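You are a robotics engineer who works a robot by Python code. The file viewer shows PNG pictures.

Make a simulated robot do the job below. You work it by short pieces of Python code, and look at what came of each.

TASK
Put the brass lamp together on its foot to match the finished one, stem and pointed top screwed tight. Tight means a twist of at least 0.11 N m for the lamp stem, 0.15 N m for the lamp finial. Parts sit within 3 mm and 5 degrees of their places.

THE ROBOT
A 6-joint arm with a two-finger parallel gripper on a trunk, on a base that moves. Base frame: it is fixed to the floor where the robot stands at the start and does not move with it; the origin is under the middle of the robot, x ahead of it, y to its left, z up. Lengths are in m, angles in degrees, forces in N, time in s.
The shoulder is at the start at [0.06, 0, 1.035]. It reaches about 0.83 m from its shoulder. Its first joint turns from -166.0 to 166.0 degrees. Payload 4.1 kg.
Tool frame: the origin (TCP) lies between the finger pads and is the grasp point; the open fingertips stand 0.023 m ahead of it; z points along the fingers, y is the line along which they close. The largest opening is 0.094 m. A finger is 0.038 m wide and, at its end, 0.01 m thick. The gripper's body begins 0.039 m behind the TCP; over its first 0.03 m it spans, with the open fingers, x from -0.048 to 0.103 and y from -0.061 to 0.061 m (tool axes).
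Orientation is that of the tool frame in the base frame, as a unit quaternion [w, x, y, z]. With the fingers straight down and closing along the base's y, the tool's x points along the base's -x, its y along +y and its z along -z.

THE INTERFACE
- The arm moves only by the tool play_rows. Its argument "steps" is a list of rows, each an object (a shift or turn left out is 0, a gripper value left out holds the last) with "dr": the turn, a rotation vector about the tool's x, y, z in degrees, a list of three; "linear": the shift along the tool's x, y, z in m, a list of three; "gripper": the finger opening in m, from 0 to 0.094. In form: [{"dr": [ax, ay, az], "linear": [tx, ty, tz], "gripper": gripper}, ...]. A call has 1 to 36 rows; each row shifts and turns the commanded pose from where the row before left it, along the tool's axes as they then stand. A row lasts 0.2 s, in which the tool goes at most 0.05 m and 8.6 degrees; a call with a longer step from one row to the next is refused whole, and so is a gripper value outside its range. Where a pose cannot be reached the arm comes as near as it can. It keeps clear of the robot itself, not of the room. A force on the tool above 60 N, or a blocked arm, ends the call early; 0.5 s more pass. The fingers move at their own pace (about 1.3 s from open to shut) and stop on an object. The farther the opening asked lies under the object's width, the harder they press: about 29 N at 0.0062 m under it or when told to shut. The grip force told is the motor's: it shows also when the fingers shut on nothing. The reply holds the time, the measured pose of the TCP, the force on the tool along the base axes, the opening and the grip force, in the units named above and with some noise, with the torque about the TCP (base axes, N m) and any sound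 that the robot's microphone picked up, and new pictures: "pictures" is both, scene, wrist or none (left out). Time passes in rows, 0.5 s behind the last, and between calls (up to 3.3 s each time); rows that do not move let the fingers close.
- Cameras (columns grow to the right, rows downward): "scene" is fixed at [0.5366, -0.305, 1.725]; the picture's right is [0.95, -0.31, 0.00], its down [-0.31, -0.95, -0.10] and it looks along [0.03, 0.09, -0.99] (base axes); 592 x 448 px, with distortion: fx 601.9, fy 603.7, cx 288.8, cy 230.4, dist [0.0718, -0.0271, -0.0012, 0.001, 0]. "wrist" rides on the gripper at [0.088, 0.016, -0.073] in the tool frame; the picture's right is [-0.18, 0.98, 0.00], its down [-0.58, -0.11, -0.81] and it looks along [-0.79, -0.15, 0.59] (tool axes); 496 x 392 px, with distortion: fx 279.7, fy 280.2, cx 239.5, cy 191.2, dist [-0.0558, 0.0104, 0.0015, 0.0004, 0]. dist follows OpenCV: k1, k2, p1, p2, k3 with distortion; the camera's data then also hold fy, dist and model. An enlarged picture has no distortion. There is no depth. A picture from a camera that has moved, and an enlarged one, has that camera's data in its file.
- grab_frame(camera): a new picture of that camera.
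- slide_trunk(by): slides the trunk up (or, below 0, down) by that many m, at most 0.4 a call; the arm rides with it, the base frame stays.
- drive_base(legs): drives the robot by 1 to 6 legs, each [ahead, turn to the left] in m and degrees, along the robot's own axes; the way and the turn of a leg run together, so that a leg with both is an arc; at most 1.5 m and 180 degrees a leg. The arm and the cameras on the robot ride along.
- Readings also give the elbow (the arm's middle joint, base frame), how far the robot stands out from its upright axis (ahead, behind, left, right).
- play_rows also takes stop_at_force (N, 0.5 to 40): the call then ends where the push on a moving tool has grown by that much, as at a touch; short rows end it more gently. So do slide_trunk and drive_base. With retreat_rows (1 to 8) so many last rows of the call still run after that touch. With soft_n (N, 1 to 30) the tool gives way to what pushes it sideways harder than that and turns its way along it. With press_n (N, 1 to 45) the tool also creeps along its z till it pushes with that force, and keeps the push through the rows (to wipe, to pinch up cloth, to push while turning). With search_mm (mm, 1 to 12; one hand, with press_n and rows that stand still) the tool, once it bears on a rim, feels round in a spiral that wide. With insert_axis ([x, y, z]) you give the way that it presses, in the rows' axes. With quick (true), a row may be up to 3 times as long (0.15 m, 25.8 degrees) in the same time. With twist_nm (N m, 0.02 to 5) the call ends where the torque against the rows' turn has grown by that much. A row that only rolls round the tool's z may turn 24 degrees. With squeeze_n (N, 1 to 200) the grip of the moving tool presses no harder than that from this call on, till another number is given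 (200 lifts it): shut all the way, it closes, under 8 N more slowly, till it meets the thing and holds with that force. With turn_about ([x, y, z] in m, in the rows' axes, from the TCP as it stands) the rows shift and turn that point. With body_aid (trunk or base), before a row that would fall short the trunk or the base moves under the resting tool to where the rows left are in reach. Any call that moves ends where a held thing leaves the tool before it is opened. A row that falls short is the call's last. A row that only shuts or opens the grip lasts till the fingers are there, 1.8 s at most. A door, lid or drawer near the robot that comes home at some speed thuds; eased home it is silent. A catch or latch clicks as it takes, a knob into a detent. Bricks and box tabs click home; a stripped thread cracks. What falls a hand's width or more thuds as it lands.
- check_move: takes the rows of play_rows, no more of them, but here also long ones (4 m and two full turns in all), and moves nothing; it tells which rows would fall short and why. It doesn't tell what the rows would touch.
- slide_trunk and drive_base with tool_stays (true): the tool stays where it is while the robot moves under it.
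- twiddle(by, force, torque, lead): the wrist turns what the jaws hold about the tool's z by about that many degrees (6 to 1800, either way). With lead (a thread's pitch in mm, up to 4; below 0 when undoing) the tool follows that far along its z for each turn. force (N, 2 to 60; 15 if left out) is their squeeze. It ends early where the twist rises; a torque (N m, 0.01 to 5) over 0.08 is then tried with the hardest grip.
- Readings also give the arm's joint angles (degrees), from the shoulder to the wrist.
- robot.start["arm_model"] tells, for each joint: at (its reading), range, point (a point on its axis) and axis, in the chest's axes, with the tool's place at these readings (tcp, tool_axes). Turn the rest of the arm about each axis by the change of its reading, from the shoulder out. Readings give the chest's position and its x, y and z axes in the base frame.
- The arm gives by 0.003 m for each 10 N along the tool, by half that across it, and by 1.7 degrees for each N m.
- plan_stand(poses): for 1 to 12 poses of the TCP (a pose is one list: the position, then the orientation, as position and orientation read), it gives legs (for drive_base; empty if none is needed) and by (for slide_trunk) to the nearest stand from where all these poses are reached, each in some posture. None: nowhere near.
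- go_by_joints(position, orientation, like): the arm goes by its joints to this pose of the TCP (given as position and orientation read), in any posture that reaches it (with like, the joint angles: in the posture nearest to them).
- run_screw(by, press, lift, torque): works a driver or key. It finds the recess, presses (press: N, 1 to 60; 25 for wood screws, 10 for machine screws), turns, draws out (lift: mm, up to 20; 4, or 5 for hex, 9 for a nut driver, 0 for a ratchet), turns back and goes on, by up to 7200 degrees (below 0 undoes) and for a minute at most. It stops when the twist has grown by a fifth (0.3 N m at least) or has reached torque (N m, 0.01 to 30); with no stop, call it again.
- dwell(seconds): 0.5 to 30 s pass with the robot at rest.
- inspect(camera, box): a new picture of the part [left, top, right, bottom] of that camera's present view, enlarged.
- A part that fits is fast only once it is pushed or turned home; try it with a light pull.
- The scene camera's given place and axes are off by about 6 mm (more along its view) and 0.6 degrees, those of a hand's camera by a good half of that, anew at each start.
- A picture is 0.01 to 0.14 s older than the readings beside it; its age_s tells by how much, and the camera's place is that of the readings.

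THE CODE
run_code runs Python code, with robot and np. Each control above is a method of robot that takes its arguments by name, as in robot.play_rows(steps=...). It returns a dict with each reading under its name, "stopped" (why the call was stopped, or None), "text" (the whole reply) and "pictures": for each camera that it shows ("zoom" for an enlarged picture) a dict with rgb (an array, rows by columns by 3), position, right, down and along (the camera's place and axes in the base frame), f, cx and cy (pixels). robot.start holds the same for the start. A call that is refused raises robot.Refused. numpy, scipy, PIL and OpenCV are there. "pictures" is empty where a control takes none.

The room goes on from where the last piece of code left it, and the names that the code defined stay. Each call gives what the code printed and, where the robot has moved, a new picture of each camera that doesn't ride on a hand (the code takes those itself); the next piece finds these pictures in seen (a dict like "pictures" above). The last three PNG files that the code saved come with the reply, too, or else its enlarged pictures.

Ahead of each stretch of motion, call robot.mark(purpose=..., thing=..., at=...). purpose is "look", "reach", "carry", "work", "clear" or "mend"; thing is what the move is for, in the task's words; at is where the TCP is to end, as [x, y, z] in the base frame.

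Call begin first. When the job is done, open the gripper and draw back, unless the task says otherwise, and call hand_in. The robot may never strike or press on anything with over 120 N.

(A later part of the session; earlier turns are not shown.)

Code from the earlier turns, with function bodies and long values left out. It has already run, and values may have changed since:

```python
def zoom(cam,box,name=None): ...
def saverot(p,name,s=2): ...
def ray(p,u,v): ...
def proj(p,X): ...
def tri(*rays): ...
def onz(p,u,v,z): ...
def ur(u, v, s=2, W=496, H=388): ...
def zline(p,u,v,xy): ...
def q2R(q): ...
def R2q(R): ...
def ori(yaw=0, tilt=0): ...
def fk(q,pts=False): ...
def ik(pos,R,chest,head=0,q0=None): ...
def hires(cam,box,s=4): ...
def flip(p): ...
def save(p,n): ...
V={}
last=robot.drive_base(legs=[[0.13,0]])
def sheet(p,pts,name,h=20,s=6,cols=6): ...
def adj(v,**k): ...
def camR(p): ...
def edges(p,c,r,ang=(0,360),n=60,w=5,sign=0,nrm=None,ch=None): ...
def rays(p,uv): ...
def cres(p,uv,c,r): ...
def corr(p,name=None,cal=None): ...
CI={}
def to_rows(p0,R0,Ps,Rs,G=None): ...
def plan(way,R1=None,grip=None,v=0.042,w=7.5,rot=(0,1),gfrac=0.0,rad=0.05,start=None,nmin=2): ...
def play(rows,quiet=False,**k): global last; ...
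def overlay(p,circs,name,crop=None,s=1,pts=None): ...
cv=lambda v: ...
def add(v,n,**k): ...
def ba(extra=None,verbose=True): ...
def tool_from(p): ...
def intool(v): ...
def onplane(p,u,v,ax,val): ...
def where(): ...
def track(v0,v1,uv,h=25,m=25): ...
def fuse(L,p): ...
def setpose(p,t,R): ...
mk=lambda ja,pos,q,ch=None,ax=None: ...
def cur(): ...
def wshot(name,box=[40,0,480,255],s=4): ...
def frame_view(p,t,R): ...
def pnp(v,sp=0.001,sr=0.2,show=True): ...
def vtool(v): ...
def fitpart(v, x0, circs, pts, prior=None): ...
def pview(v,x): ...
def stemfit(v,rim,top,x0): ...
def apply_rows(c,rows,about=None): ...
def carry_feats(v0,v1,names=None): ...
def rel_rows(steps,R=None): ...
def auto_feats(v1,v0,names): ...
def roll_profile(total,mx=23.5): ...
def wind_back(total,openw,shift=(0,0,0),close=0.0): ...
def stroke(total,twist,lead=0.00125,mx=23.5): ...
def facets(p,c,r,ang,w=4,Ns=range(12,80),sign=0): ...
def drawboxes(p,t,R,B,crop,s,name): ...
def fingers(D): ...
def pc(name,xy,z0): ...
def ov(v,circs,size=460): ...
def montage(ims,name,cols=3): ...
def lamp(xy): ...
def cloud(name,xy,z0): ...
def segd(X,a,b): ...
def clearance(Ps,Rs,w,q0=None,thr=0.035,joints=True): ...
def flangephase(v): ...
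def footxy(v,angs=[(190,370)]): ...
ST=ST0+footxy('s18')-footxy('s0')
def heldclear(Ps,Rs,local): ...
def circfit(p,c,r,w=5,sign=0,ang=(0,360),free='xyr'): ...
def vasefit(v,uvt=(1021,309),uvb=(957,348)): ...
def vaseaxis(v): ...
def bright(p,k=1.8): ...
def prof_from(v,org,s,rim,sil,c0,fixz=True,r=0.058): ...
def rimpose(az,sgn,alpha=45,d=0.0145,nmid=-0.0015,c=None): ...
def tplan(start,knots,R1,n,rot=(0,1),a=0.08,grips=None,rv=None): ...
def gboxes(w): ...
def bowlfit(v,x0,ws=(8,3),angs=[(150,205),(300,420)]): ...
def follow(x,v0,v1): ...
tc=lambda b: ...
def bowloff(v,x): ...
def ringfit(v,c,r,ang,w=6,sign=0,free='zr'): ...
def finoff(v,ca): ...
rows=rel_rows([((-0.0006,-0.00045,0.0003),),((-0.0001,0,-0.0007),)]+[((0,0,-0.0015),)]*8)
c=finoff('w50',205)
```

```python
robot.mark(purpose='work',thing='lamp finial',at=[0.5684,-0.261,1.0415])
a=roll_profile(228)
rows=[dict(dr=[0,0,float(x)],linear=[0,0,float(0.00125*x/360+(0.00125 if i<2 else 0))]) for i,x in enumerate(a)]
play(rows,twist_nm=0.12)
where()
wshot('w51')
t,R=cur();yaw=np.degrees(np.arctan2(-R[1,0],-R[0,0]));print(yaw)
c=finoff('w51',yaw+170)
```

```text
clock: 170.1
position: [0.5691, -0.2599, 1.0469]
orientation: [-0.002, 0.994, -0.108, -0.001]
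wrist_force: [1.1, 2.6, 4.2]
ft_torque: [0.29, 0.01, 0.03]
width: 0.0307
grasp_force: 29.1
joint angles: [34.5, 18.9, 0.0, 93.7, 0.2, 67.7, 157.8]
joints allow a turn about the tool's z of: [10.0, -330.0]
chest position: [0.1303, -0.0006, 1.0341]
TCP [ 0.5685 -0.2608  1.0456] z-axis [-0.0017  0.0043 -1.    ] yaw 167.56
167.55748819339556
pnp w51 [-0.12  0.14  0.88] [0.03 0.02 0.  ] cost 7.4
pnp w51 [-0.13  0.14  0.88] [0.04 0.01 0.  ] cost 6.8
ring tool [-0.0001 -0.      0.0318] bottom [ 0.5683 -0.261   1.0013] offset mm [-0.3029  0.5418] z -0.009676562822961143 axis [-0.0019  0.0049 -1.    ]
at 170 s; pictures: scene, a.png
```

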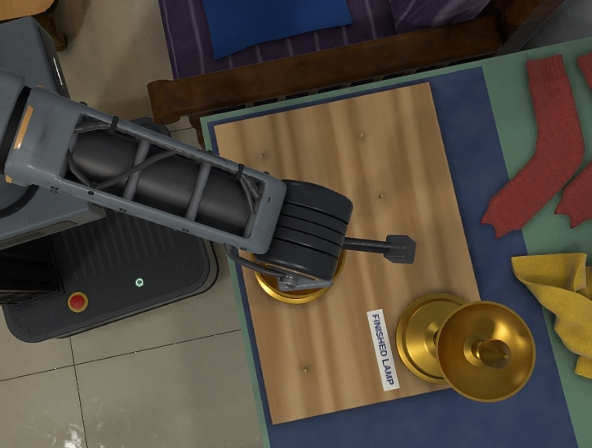

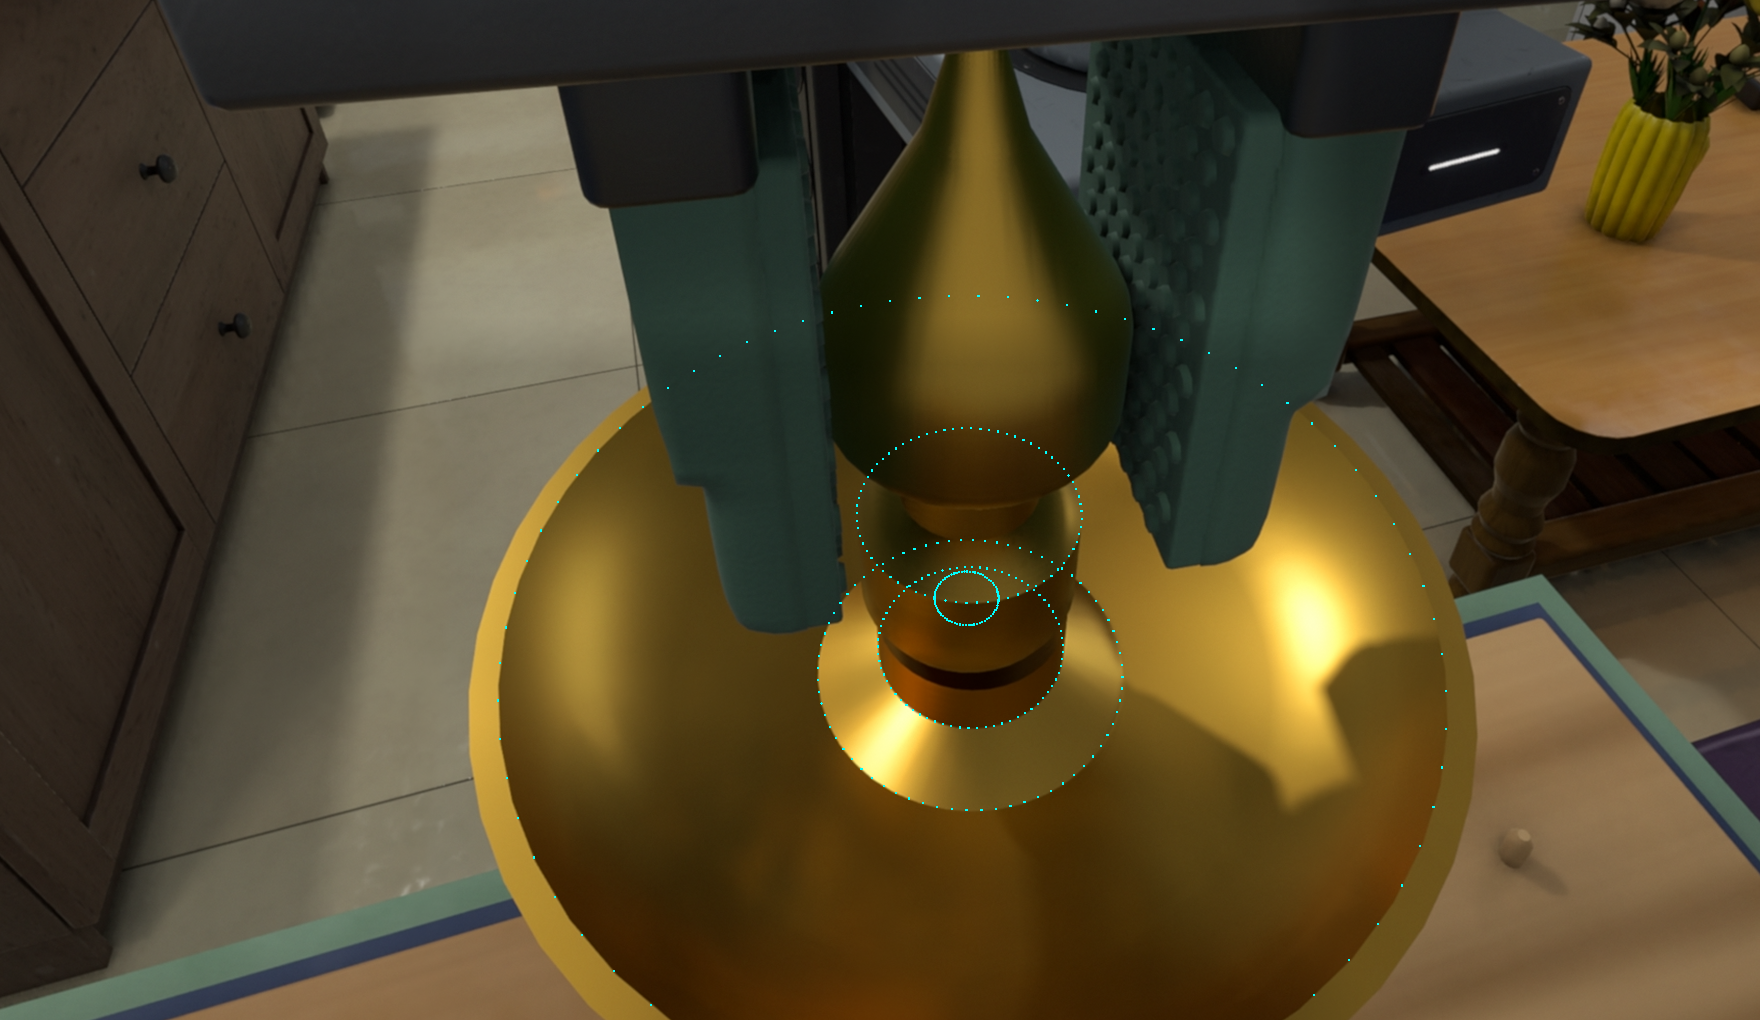

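```python
r=wind_back(320,0.040,(0.0001,0.0005,0.002))
print(r['position'],r['wrist_force'],r['ft_torque'],r['width'],r['joint angles'] if 'joint angles' in r else '')
stroke(322,0.12)
def look(n):
    wshot(n);t,R=cur();yaw=np.degrees(np.arctan2(-R[1,0],-R[0,0]));print(t,yaw);return finoff(n,yaw+170)
c=look('w52')
```

```text
[0.5695, -0.2606, 1.0435] [0.0, -0.3, -0.3] [0.01, 0.01, 0.02] 0.031 [34.4, 18.8, 0.0, 93.8, -0.1, 67.4, -161.7]
clock: 178.4
position: [0.5689, -0.2601, 1.0434]
orientation: [0.001, 0.992, -0.13, 0.0]
wrist_force: [0.2, 0.3, -0.1]
ft_torque: [-0.03, 0.02, 0.03]
width: 0.0309
grasp_force: 28.8
joint angles: [34.4, 18.8, 0.0, 94.0, -0.1, 67.1, 160.5]
joints allow a turn about the tool's z of: [10.0, -330.0]
chest position: [0.1305, -0.0009, 1.0341]
[ 0.5687 -0.2612  1.0438] 165.08776376629802
pnp w52 [-0.04  0.52  0.91] [ 0.04  0.03 -0.  ] cost 9.8
pnp w52 [-0.03  0.51  0.9 ] [ 0.05  0.04 -0.  ] cost 9.1
ring tool [0.0006 0.0002 0.0295] bottom [ 0.5686 -0.2613  0.9995] offset mm [-0.653   0.8614] z -0.011455855202653353 axis [-0.0004 -0.0019 -1.    ]
at 178 s; pictures: scene, a.png
```

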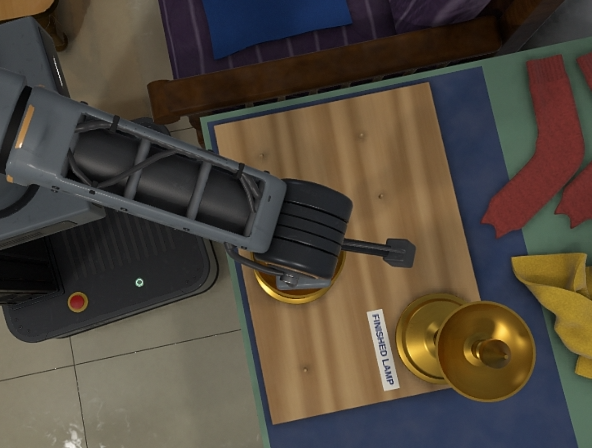

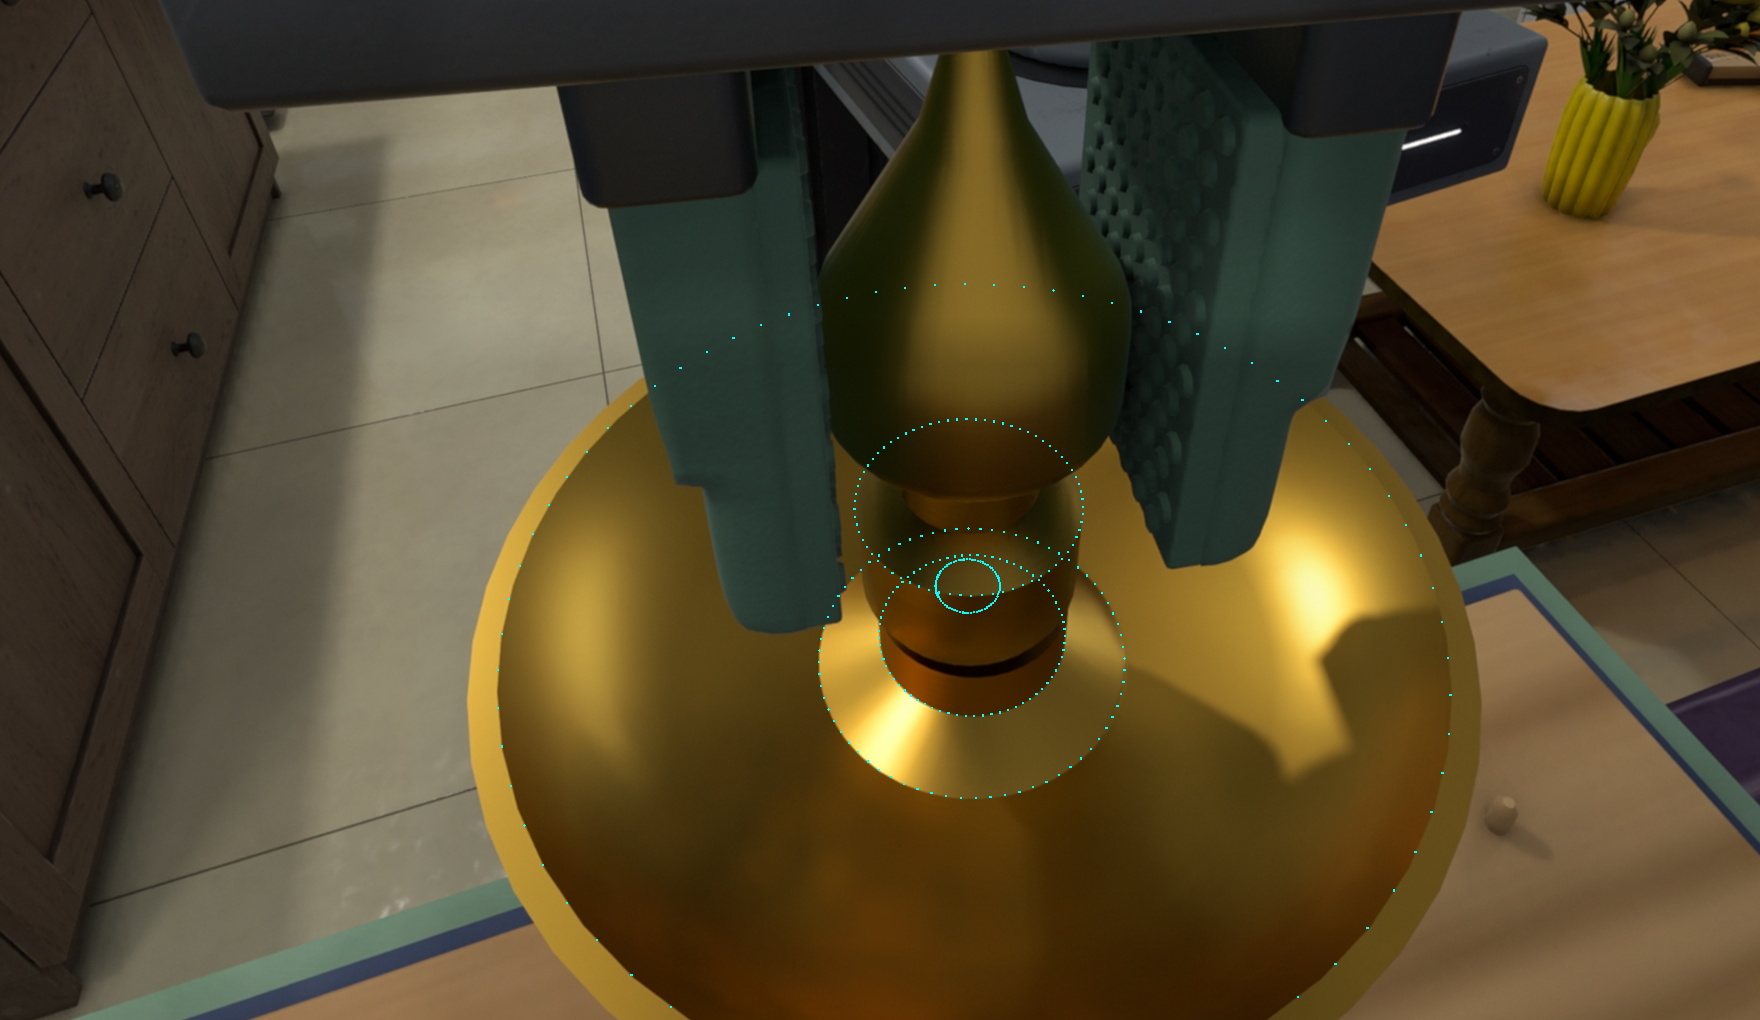

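```python
r=wind_back(322,0.040,(0,0,0.0005))
print(r['position'],r['wrist_force'],r['ft_torque'],r['width'])
stroke(322,0.10)
fl=np.array([0.0004,0.0002,0.030])
c=look('w53')
```

```text
[0.5682, -0.2598, 1.0435] [0.3, -0.2, 0.0] [0.03, 0.02, 0.05] 0.0309
clock: 186.6
position: [0.5673, -0.2595, 1.0431]
orientation: [0.001, 0.991, -0.131, -0.002]
wrist_force: [-2.1, 0.9, -0.2]
ft_torque: [-0.02, 0.03, 0.02]
width: 0.0309
grasp_force: 28.9
joint angles: [34.4, 18.9, 0.0, 94.2, -0.1, 66.9, 160.6]
joints allow a turn about the tool's z of: [10.0, -330.0]
chest position: [0.1302, -0.0008, 1.0341]
[ 0.5681 -0.2608  1.0426] 164.94876038793473
pnp w53 [-0.2   0.33  0.68] [0.04 0.02 0.  ] cost 8.4
pnp w53 [-0.2   0.33  0.67] [0.04 0.02 0.  ] cost 5.8
ring tool [ 0.0004 -0.0001  0.0306] bottom [ 0.5681 -0.261   0.9992] offset mm [-0.1512  0.5399] z -0.01178009230738808 axis [-0.0017 -0.0008 -1.    ]
at 187 s; pictures: scene, a.png
```

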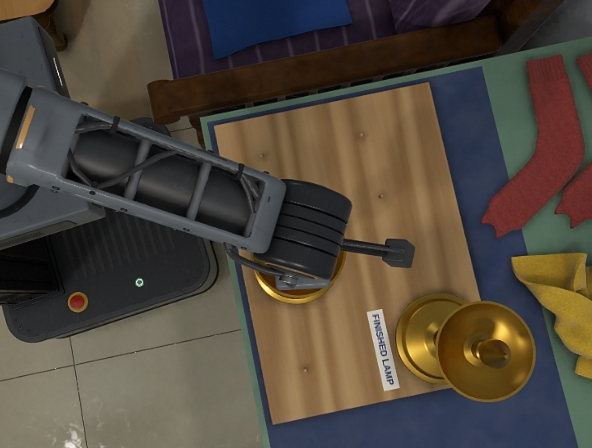

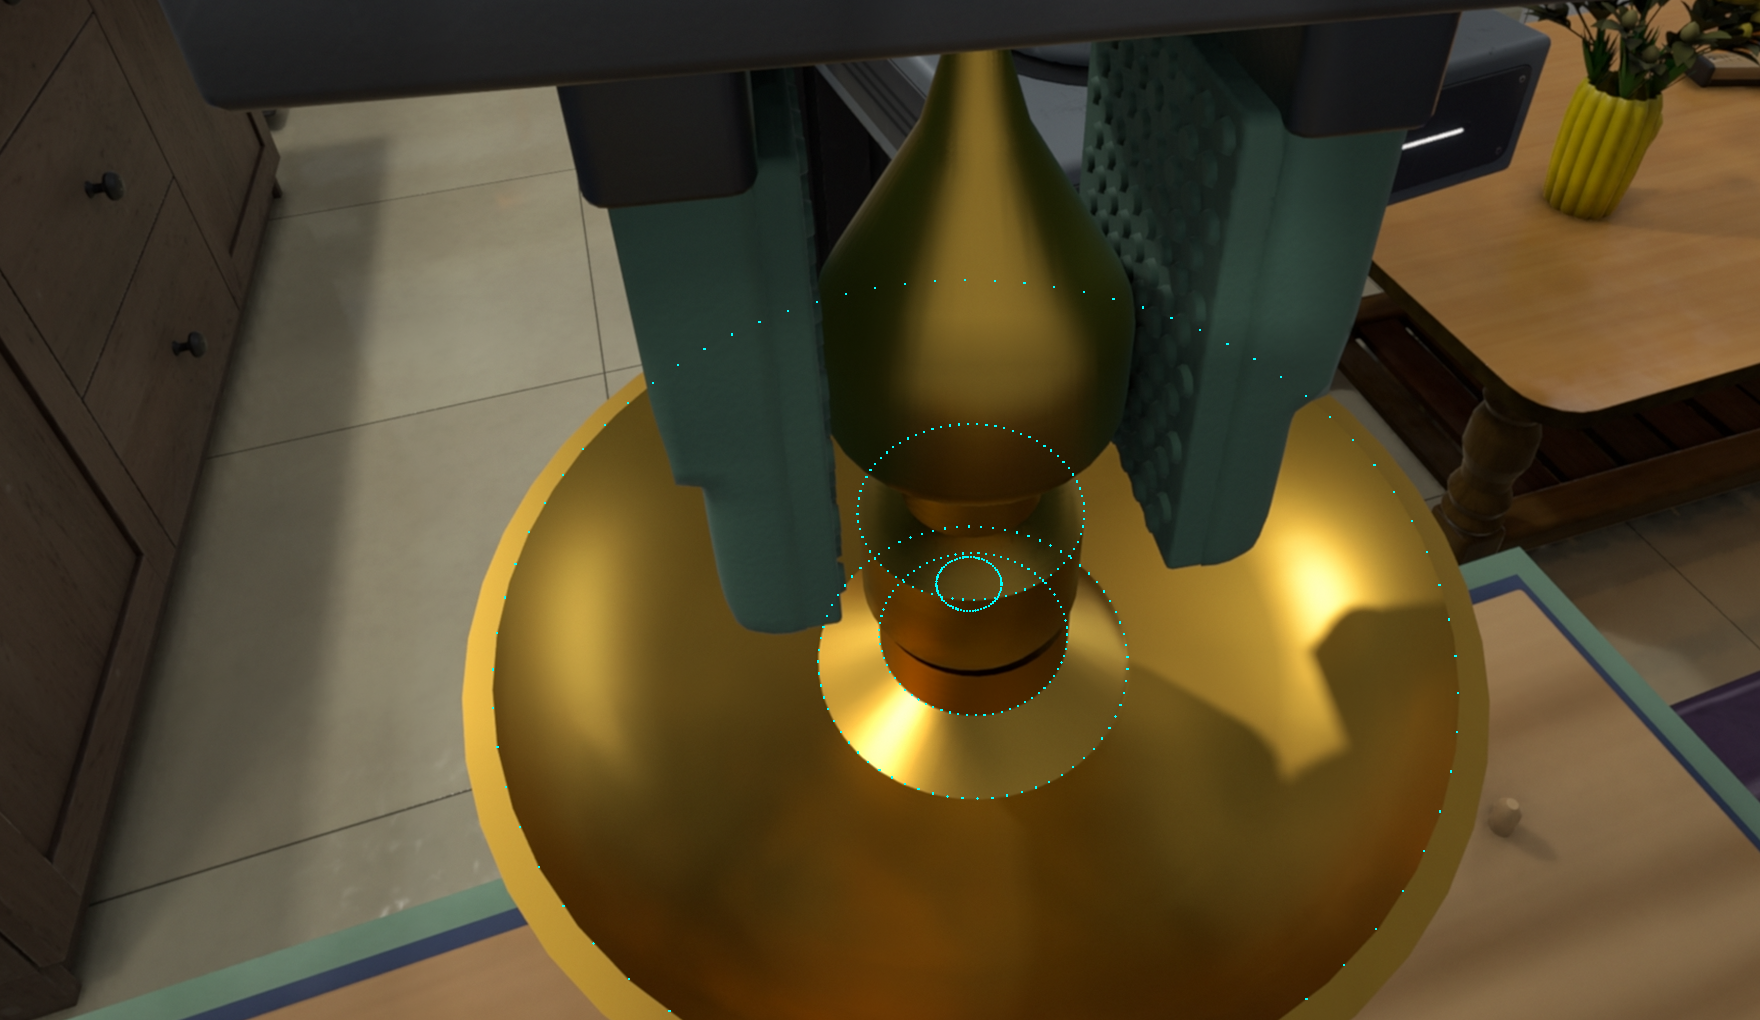

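```python
r=wind_back(322,0.040,(0.0002,0,0.0))
print(r['position'],r['wrist_force'],r['ft_torque'],r['width'])
stroke(322,0.10)
c=look('w54')
```

```text
[0.5676, -0.2599, 1.043] [1.0, 0.6, 0.8] [0.0, -0.02, 0.02] 0.0313
clock: 194.7
position: [0.5704, -0.2604, 1.0427]
orientation: [0.001, 0.992, -0.129, -0.001]
wrist_force: [0.6, 0.3, 0.1]
ft_torque: [0.01, -0.04, -0.02]
width: 0.0311
grasp_force: 29.5
joint angles: [34.4, 19.0, 0.0, 94.3, -0.1, 66.7, 160.4]
joints allow a turn about the tool's z of: [10.0, -330.0]
chest position: [0.1305, -0.0009, 1.0341]
[ 0.5691 -0.2612  1.0414] 165.19199624669562
pnp w54 [-0.49  0.5   0.64] [0.03 0.03 0.  ] cost 7.3
pnp w54 [-0.49  0.49  0.64] [0.04 0.03 0.  ] cost 6.4
ring tool [-0.0003 -0.0001  0.0304] bottom [ 0.5689 -0.2612  0.998 ] offset mm [-0.9065  0.7541] z -0.012957431448612389 axis [-0.0016 -0.001  -1.    ]
at 195 s; pictures: scene, a.png
```

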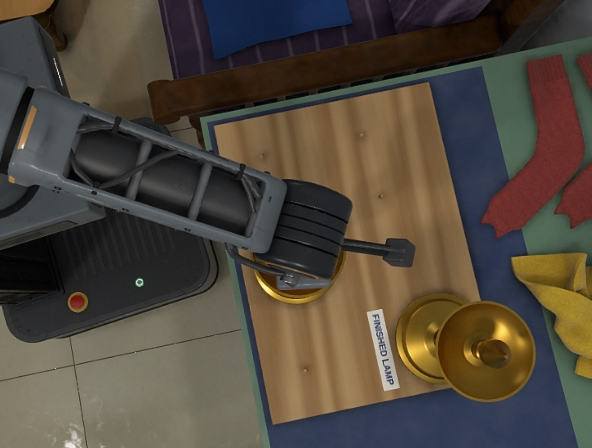

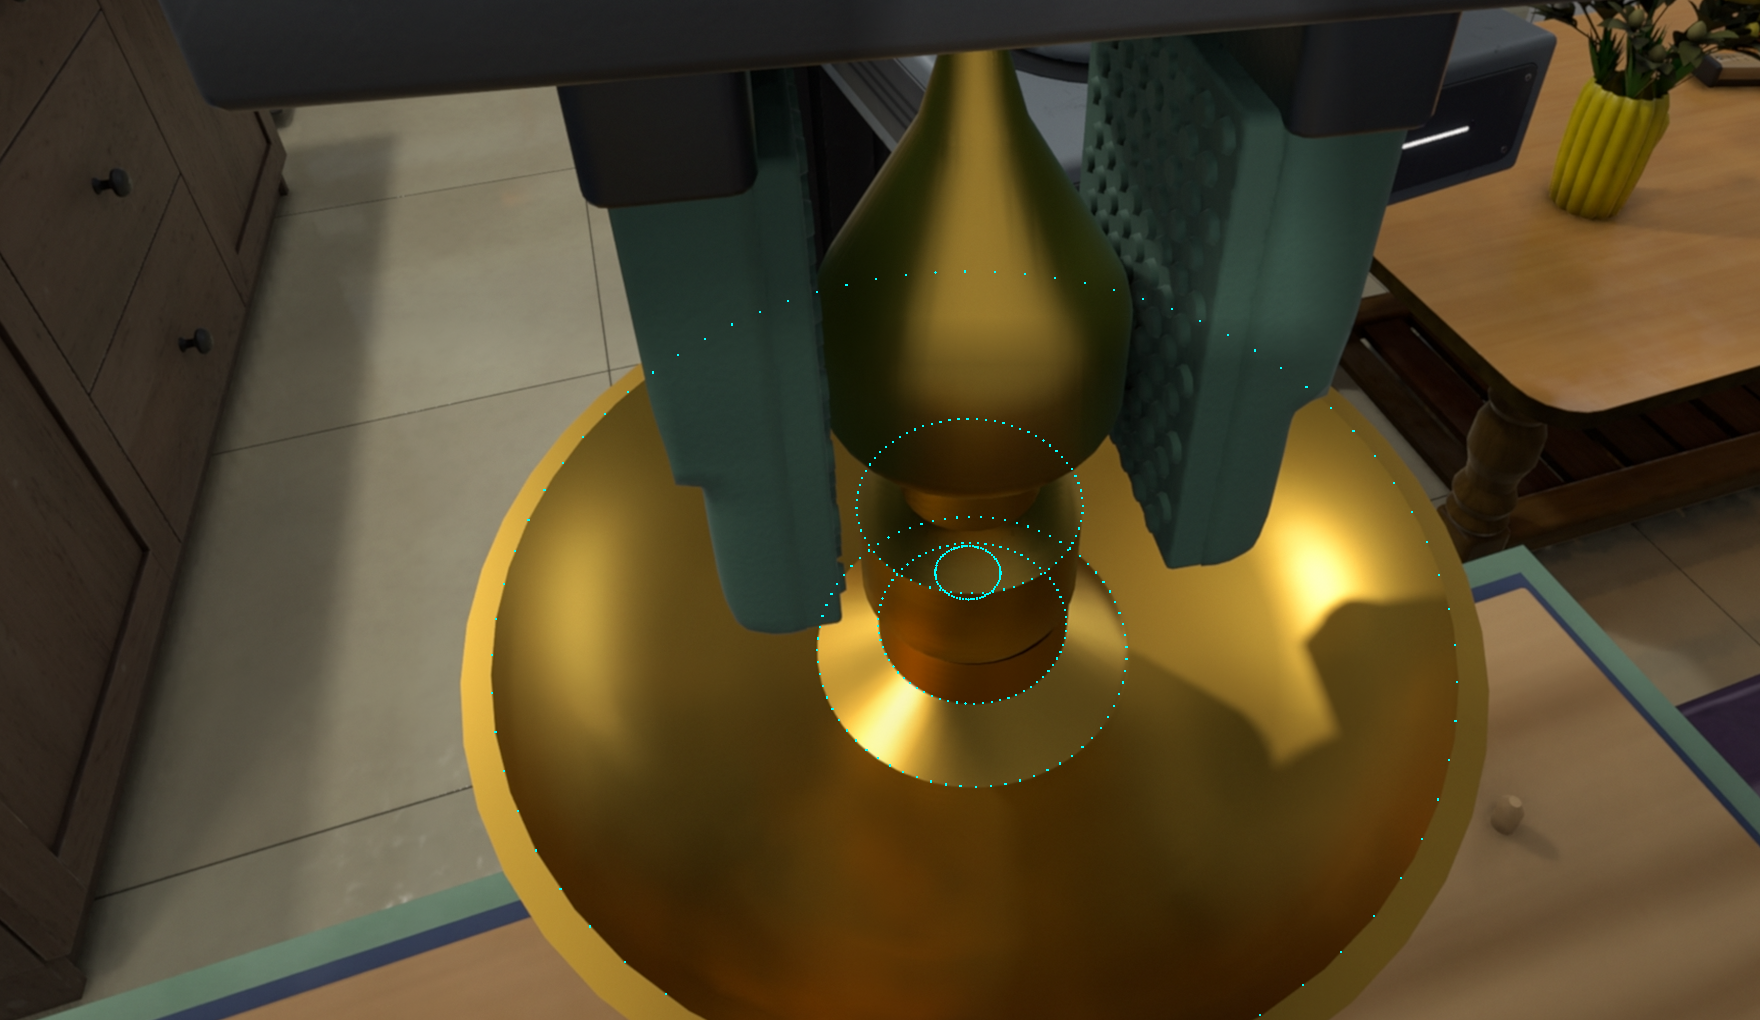

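```python
r=wind_back(322,0.040,(0.0,0,0.0))
print(r['position'],r['wrist_force'],r['ft_torque'],r['width'])
a=[5]+[12]*14+[10,10,9,8,7,6]+[5]*15
print(sum(a),len(a))
play([dict(dr=[0,0,float(x)],linear=[0,0,float(0.00125*x/360)]) for x in a],twist_nm=0.10)
c=look('w55')
```

```text
[0.5703, -0.2609, 1.0429] [-0.9, 0.9, 0.2] [0.01, 0.01, 0.02] 0.0311
298 36
clock: 205.4
position: [0.5694, -0.2589, 1.0418]
orientation: [0.0, 0.874, 0.486, 0.001]
wrist_force: [0.3, 1.4, -1.2]
ft_torque: [0.01, -0.01, -0.09]
width: 0.0311
grasp_force: 29.2
joint angles: [34.4, 18.9, 0.0, 94.6, 0.0, 66.5, 87.3]
joints allow a turn about the tool's z of: [80.0, -260.0]
chest position: [0.1305, -0.0007, 1.0342]
stopped in row 28: the torque grew by the amount asked; the commanded pose is now the measured one
[ 0.5687 -0.2601  1.0405] -121.79046302591911
pnp w55 [-0.06  0.27  0.97] [-0.02 -0.   -0.  ] cost 6.8
pnp w55 [-0.07  0.27  0.97] [-0.03 -0.01 -0.  ] cost 4.5
ring tool [-0.0007 -0.0002  0.0308] bottom [ 0.5692 -0.2597  0.9974] offset mm [-1.2738 -0.7376] z -0.013573051237206979 axis [ 0.0009 -0.0006 -1.    ]
at 205 s; pictures: scene, a.png
```

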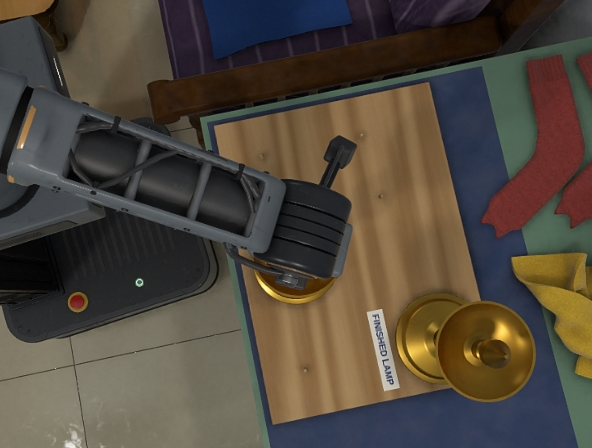

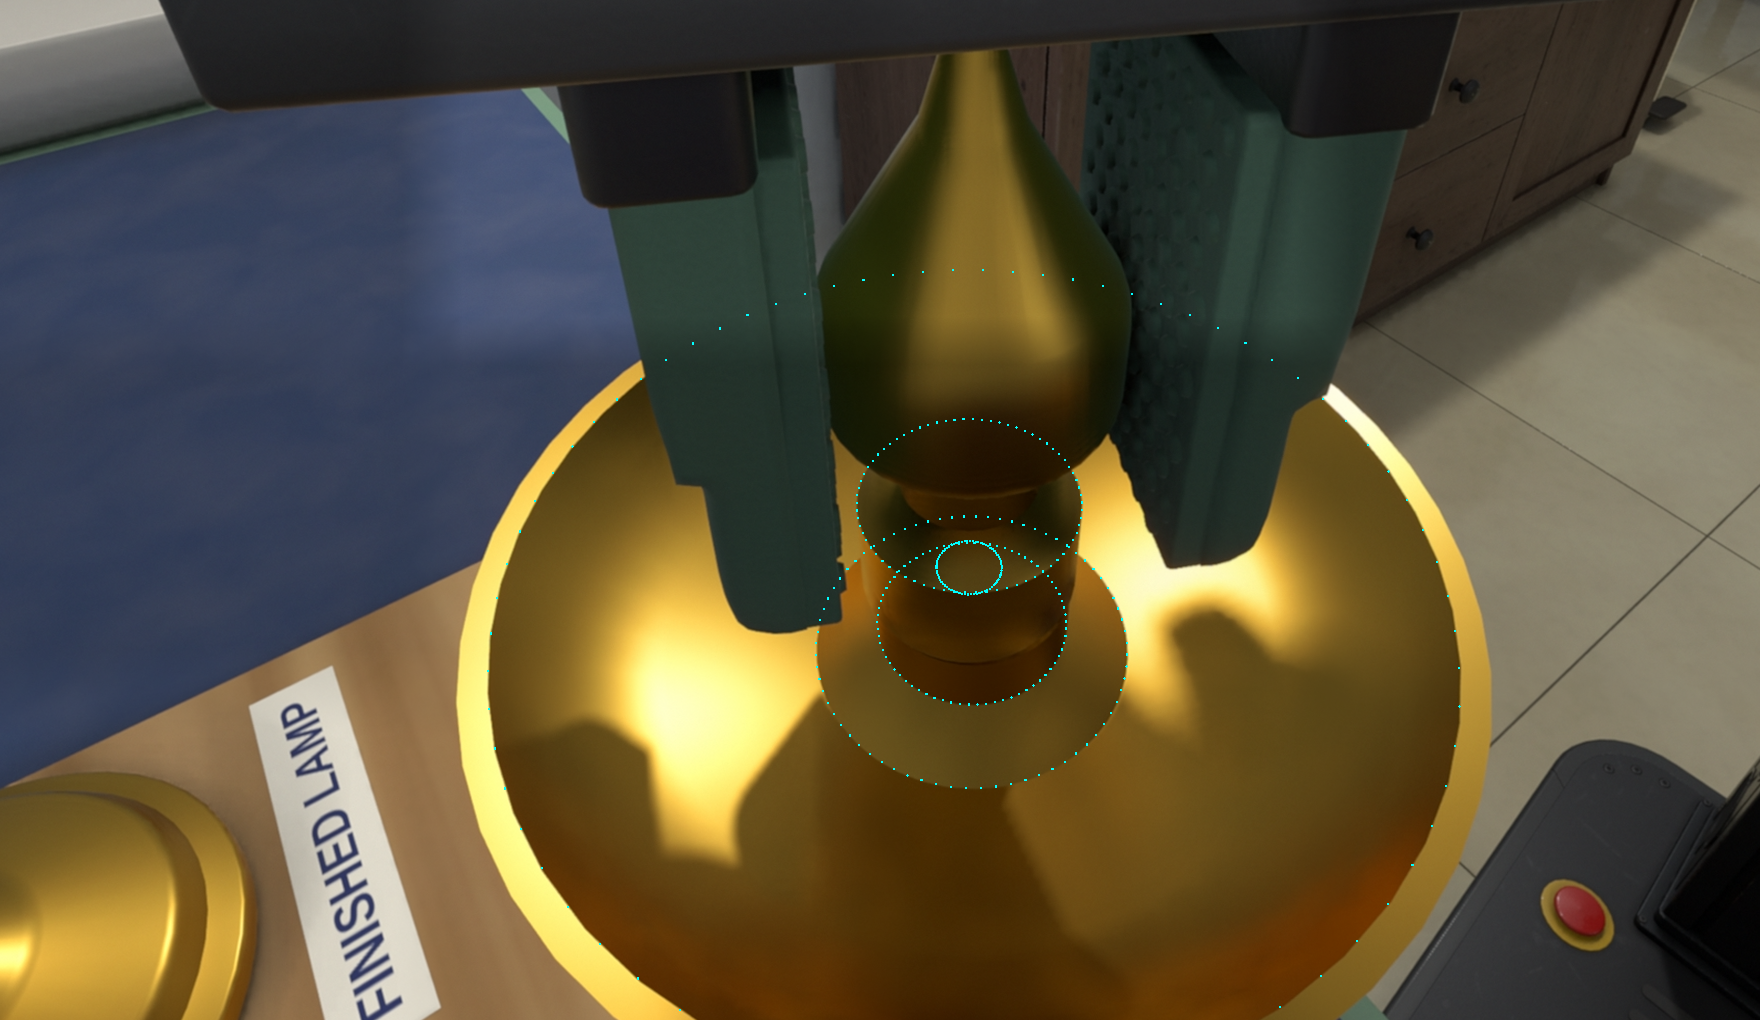

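```python
rows=[dict(dr=[0,0,0.5],linear=[0,0,0.0006]) for i in range(5)]+[{}, {}]
rows[-1]=dict(dr=[0,0,0]);rows[-2]=dict(dr=[0,0,0])
play(rows,twist_nm=0.40)
wshot('w56')
```

```text
clock: 206.8
position: [0.5694, -0.2589, 1.0418]
orientation: [0.001, 0.882, 0.471, 0.001]
wrist_force: [1.4, 0.1, 7.2]
mean force: [0.17, 0.16, 6.7]
ft_torque: [0.07, 0.06, 0.13]
width: 0.0311
grasp_force: 29.0
joint angles: [34.4, 18.9, 0.0, 94.5, 0.0, 66.4, 89.5]
joints allow a turn about the tool's z of: [80.0, -260.0]
chest position: [0.1302, -0.0006, 1.0342]
at 207 s; pictures: scene, 1054_zoom.png, 1055_zoom.png, 1056_zoom.png
```

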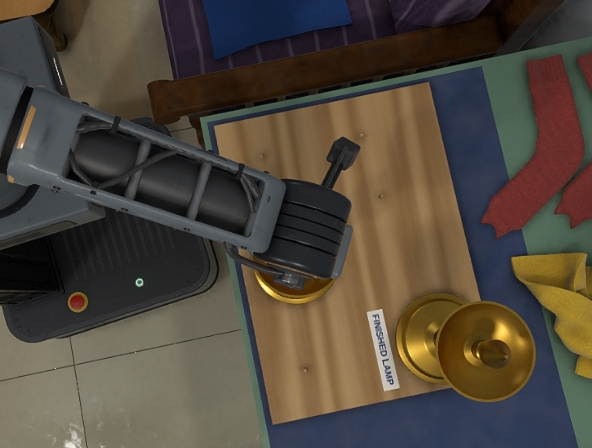

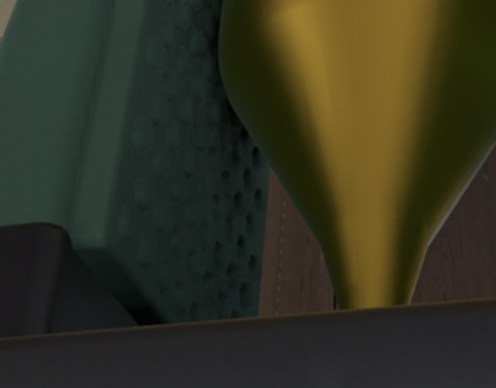

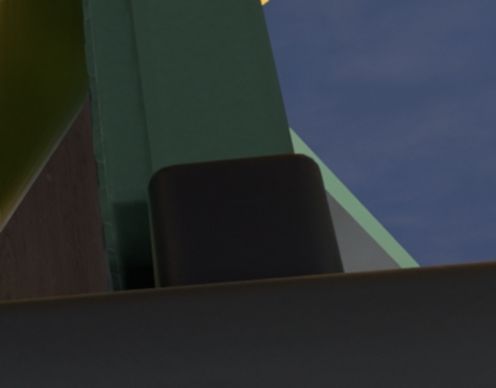

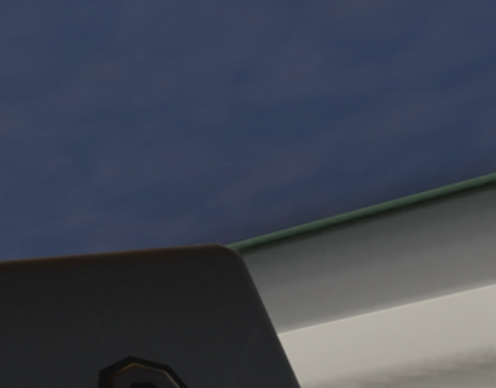

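```python
rows=[dict(dr=[0,0,1.0]) for i in range(8)]+[dict(dr=[0,0,0])]
play(rows,twist_nm=0.16)
```

```text
clock: 209.1
position: [0.5695, -0.2589, 1.0418]
orientation: [0.0, 0.912, 0.41, 0.001]
wrist_force: [-0.7, 0.4, 6.5]
ft_torque: [0.04, 0.06, 0.17]
width: 0.0311
grasp_force: 29.5
joint angles: [34.3, 19.0, 0.0, 94.5, 0.0, 66.4, 97.2]
joints allow a turn about the tool's z of: [70.0, -270.0]
chest position: [0.1302, -0.0007, 1.0341]
at 209 s; pictures: scene
```

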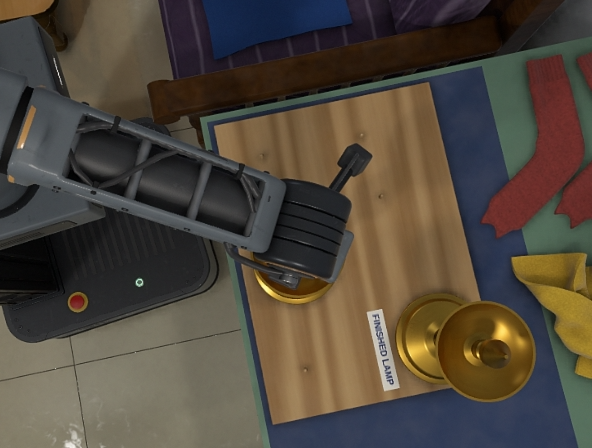

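```python
V['s57']=hires('scene',[240,240,350,320],6);save(V['s57'],'a.png')
for k in ('s44','s57'):
    try:
        print(k,V[k]['rgb'].shape,facets(cv(k),np.r_[ST,0.7995],0.0595,[(190,300)],Ns=[48],sign=1,w=6))
    except Exception as e: print(k,e)
overlay(cv('s57'),[[*ST,0.7995,0.06],CI['b_rim']],'b.png')
print(CI['b_rim'])
wshot('w57')
for k,ca in (('w52',335),('w53',335),('w54',335),('w55',48),('w56',46),('w57',38)):
    if k in('w56','w57'): finoff(k,ca)
    print(k,facets(cv(k),np.array(CI['b_rim'][:3]),CI['b_rim'][3],[(ca-130,ca-30),(ca+30,ca+130)],sign=1,w=6))
save(V['s57'],'a.png')
```

```text
s44 (720, 720, 3) ([(48, np.float64(0.056), np.float64(-0.65))], np.int64(145), np.float64(0.05982099151782796))
s57 (480, 660, 3) ([(48, np.float64(0.053), np.float64(-1.16))], np.int64(149), np.float64(0.05990101716601418))
[ 0.568  -0.2598  1.0025  0.055 ]
w52 ([(48, np.float64(0.048), np.float64(0.33)), (50, np.float64(0.025), np.float64(2.71)), (46, np.float64(0.022), np.float64(-2.25))], np.int64(293), np.float64(0.054986592852768995))
w53 ([(48, np.float64(0.05), np.float64(0.09)), (50, np.float64(0.024), np.float64(2.43)), (46, np.float64(0.024), np.float64(-2.47))], np.int64(294), np.float64(0.0550226104628473))
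w54 ([(48, np.float64(0.046), np.float64(0.08)), (46, np.float64(0.023), np.float64(-2.54)), (51, np.float64(0.021), np.float64(1.73))], np.int64(292), np.float64(0.054998534584757675))
w55 ([(48, np.float64(0.049), np.float64(0.42)), (50, np.float64(0.03), np.float64(-1.38)), (46, np.float64(0.026), np.float64(2.38))], np.int64(363), np.float64(0.05500771350237958))
pnp w56 [-0.47  0.64  0.49] [ 0.02  0.04 -0.  ] cost 5.7
pnp w56 [-0.48  0.64  0.49] [ 0.02  0.04 -0.  ] cost 5.1
ring tool [-0.0008 -0.0002  0.0309] bottom [ 0.5692 -0.2597  0.9974] offset mm [-1.2877 -0.7044] z -0.013572013458677756 axis [ 0.0023 -0.0019 -1.    ]
w56 ([(48, np.float64(0.047), np.float64(0.22)), (50, np.float64(0.027), np.float64(-1.6)), (46, np.float64(0.023), np.float64(2.05))], np.int64(363), np.float64(0.0549966097608567))
pnp w57 [-0.7   0.27  0.97] [-0.01 -0.   -0.  ] cost 5.1
pnp w57 [-0.7   0.28  0.98] [-0.02  0.02 -0.  ] cost 5.6
ring tool [-0.0007 -0.0002  0.0308] bottom [ 0.5693 -0.2599  0.9974] offset mm [-1.3481 -0.5114] z -0.013585543269175382 axis [ 0.0017 -0.0013 -1.    ]
w57 ([(48, np.float64(0.048), np.float64(-1.73)), (50, np.float64(0.028), np.float64(3.39)), (46, np.float64(0.026), np.float64(0.59))], np.int64(364), np.float64(0.055002104952400085))
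at 209 s; pictures: b.png, a.png
```

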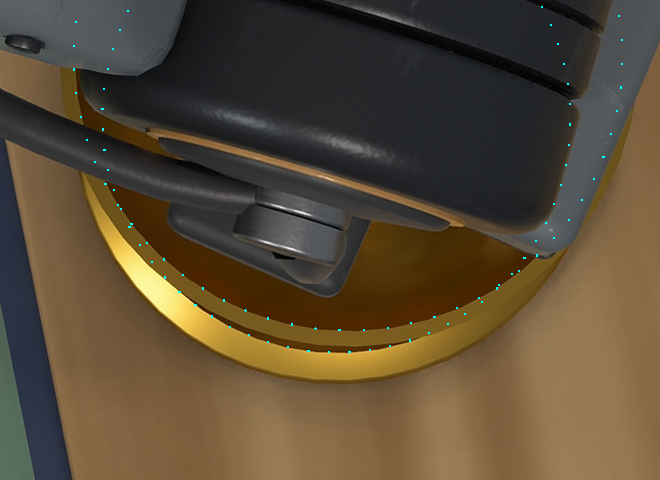

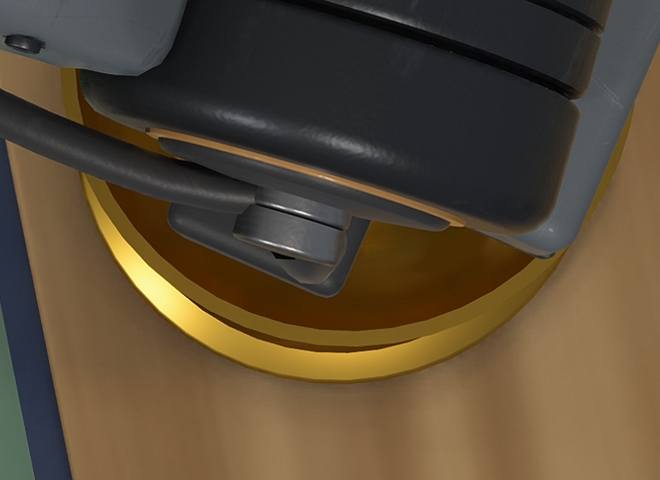

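```python
rows=[dict(dr=[0,0,1.4],linear=[0,0,0.0001]) for i in range(10)]+[dict(dr=[0,0,0])]
play(rows,twist_nm=0.12)
V['s58']=hires('scene',[240,240,350,320],6)
print(facets(cv('s58'),np.r_[ST,0.7995],0.0595,[(190,300)],Ns=[48],sign=1,w=6))
wshot('w58');ca=24;finoff('w58',ca)
print(facets(cv('w58'),np.array(CI['b_rim'][:3]),CI['b_rim'][3],[(ca-130,ca-30),(ca+30,ca+130)],sign=1,w=6))
```

```text
clock: 212.5
position: [0.5696, -0.2591, 1.0417]
orientation: [0.001, 0.949, 0.315, 0.0]
wrist_force: [0.7, 0.1, 0.8]
ft_torque: [0.0, -0.02, -0.04]
width: 0.0311
grasp_force: 28.8
joint angles: [34.4, 18.9, 0.0, 94.5, 0.0, 66.5, 108.8]
joints allow a turn about the tool's z of: [60.0, -280.0]
chest position: [0.1305, -0.0008, 1.034]
stopped in row 9: the torque grew by the amount asked; the commanded pose is now the measured one
([(48, np.float64(0.048), np.float64(-0.81))], np.int64(143), np.float64(0.05992948466164413))
pnp w58 [-0.17  0.55  0.84] [-0.02  0.02 -0.  ] cost 10.8
pnp w58 [-0.17  0.54  0.83] [-0.01  0.02 -0.  ] cost 10.6
ring tool [-0.0007 -0.0002  0.0308] bottom [ 0.5694 -0.2602  0.9974] offset mm [-1.4032 -0.2417] z -0.013626443254621479 axis [ 0.0012 -0.0018 -1.    ]
([(48, np.float64(0.047), np.float64(3.23)), (50, np.float64(0.025), np.float64(0.46)), (46, np.float64(0.024), np.float64(-1.6))], np.int64(362), np.float64(0.05500628631613773))
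at 212 s; pictures: scene, a.png
```

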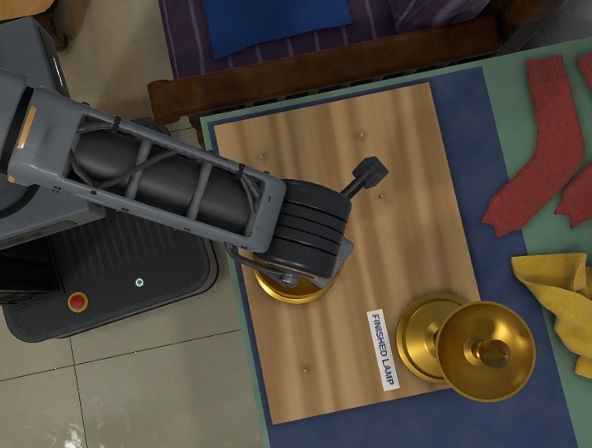

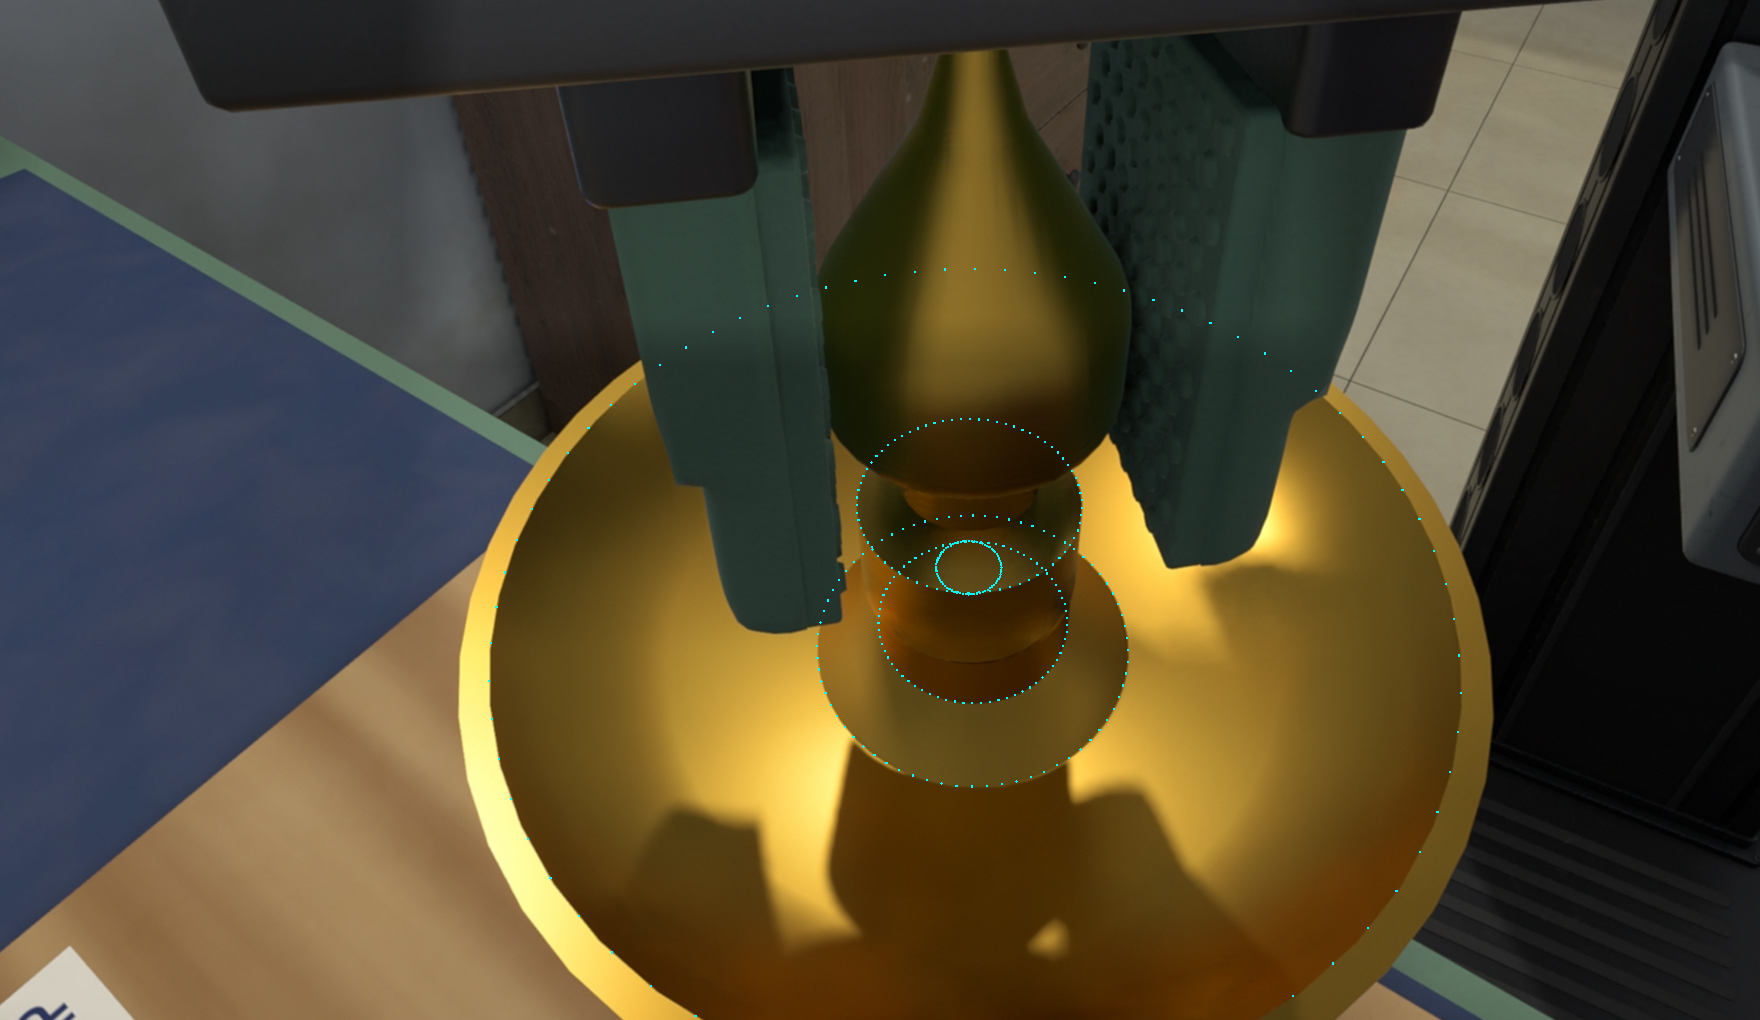

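```python
rows=[dict(dr=[0,0,0.3],linear=[0,0,0.0007]) for i in range(4)]
play(rows)
```

```text
clock: 213.4
position: [0.5696, -0.259, 1.0417]
orientation: [0.001, 0.95, 0.312, 0.0]
wrist_force: [0.0, 0.0, 6.8]
ft_torque: [0.09, 0.1, 0.27]
width: 0.0311
grasp_force: 28.8
joint angles: [34.3, 19.0, 0.0, 94.5, -0.1, 66.4, 109.2]
joints allow a turn about the tool's z of: [60.0, -280.0]
chest position: [0.1302, -0.0007, 1.0342]
at 213 s; pictures: scene
```

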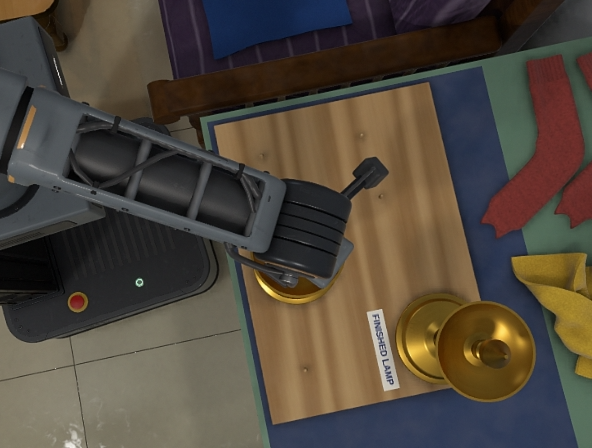

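```python
t,R=cur()
end=np.array([0.505,-0.125,1.145])
rows=plan([[t[0],t[1],1.145],end],ori(-57,0),grip=0.08,gfrac=0.1,v=0.03,w=7.5,rot=(0.25,1),rad=0.03)
print(len(rows));print(np.round(plan.Ps,3))
q=clearance(plan.Ps,plan.Rs,0.06,thr=0.06)
# finial clearance: lateral offset while the fingertips are still below the tip
ok=all(np.hypot(*(p[:2]-t[:2]))<0.002 for p in plan.Ps if p[2]-0.026<1.082)
print(ok)
if ok:
    robot.mark(purpose='clear',thing='lamp finial',at=[float(x) for x in end])
    play([dict(gripper=0.056)]+rows)
    wshot('w59',box=[0,0,496,300],s=3);save(V['w59'],'a.png')
    V['s59']=hires('scene',[190,70,580,440],3);save(V['s59'],'b.png')
```

```text
20
[[ 0.569 -0.26   1.044]
 [ 0.569 -0.26   1.054]
 [ 0.569 -0.26   1.067]
 [ 0.569 -0.26   1.081]
 [ 0.569 -0.26   1.094]
 [ 0.569 -0.26   1.108]
 [ 0.569 -0.26   1.121]
 [ 0.567 -0.256  1.134]
 [ 0.563 -0.247  1.142]
 [ 0.557 -0.235  1.145]
 [ 0.551 -0.222  1.145]
 [ 0.546 -0.21   1.145]
 [ 0.54  -0.198  1.145]
 [ 0.534 -0.186  1.145]
 [ 0.528 -0.174  1.145]
 [ 0.522 -0.162  1.145]
 [ 0.517 -0.149  1.145]
 [ 0.511 -0.137  1.145]
 [ 0.506 -0.128  1.145]
 [ 0.505 -0.125  1.145]]
{'rod': (0.0271, 'tR', 0), 'vase': (0.0417, 'tR', 0), 'bowl': (0.0222, 'tL', 0)}
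end joints [ 21.6  -6.5   0.  107.1   0.   79.4  35.4] max step [1.4 2.2 0.  2.7 0.1 2.2 6.9]
True
clock: 219.0
position: [0.5068, -0.1227, 1.1427]
orientation: [0.001, 0.482, 0.876, 0.002]
wrist_force: [-0.1, -0.2, 0.2]
ft_torque: [-0.04, -0.01, -0.01]
width: 0.0802
grasp_force: 0.1
joint angles: [21.5, -6.3, 0.0, 107.5, 0.2, 78.8, 36.0]
joints allow a turn about the tool's z of: [130.0, -200.0]
chest position: [0.1305, -0.0009, 1.0341]
at 219 s; pictures: scene, a.png, b.png
```

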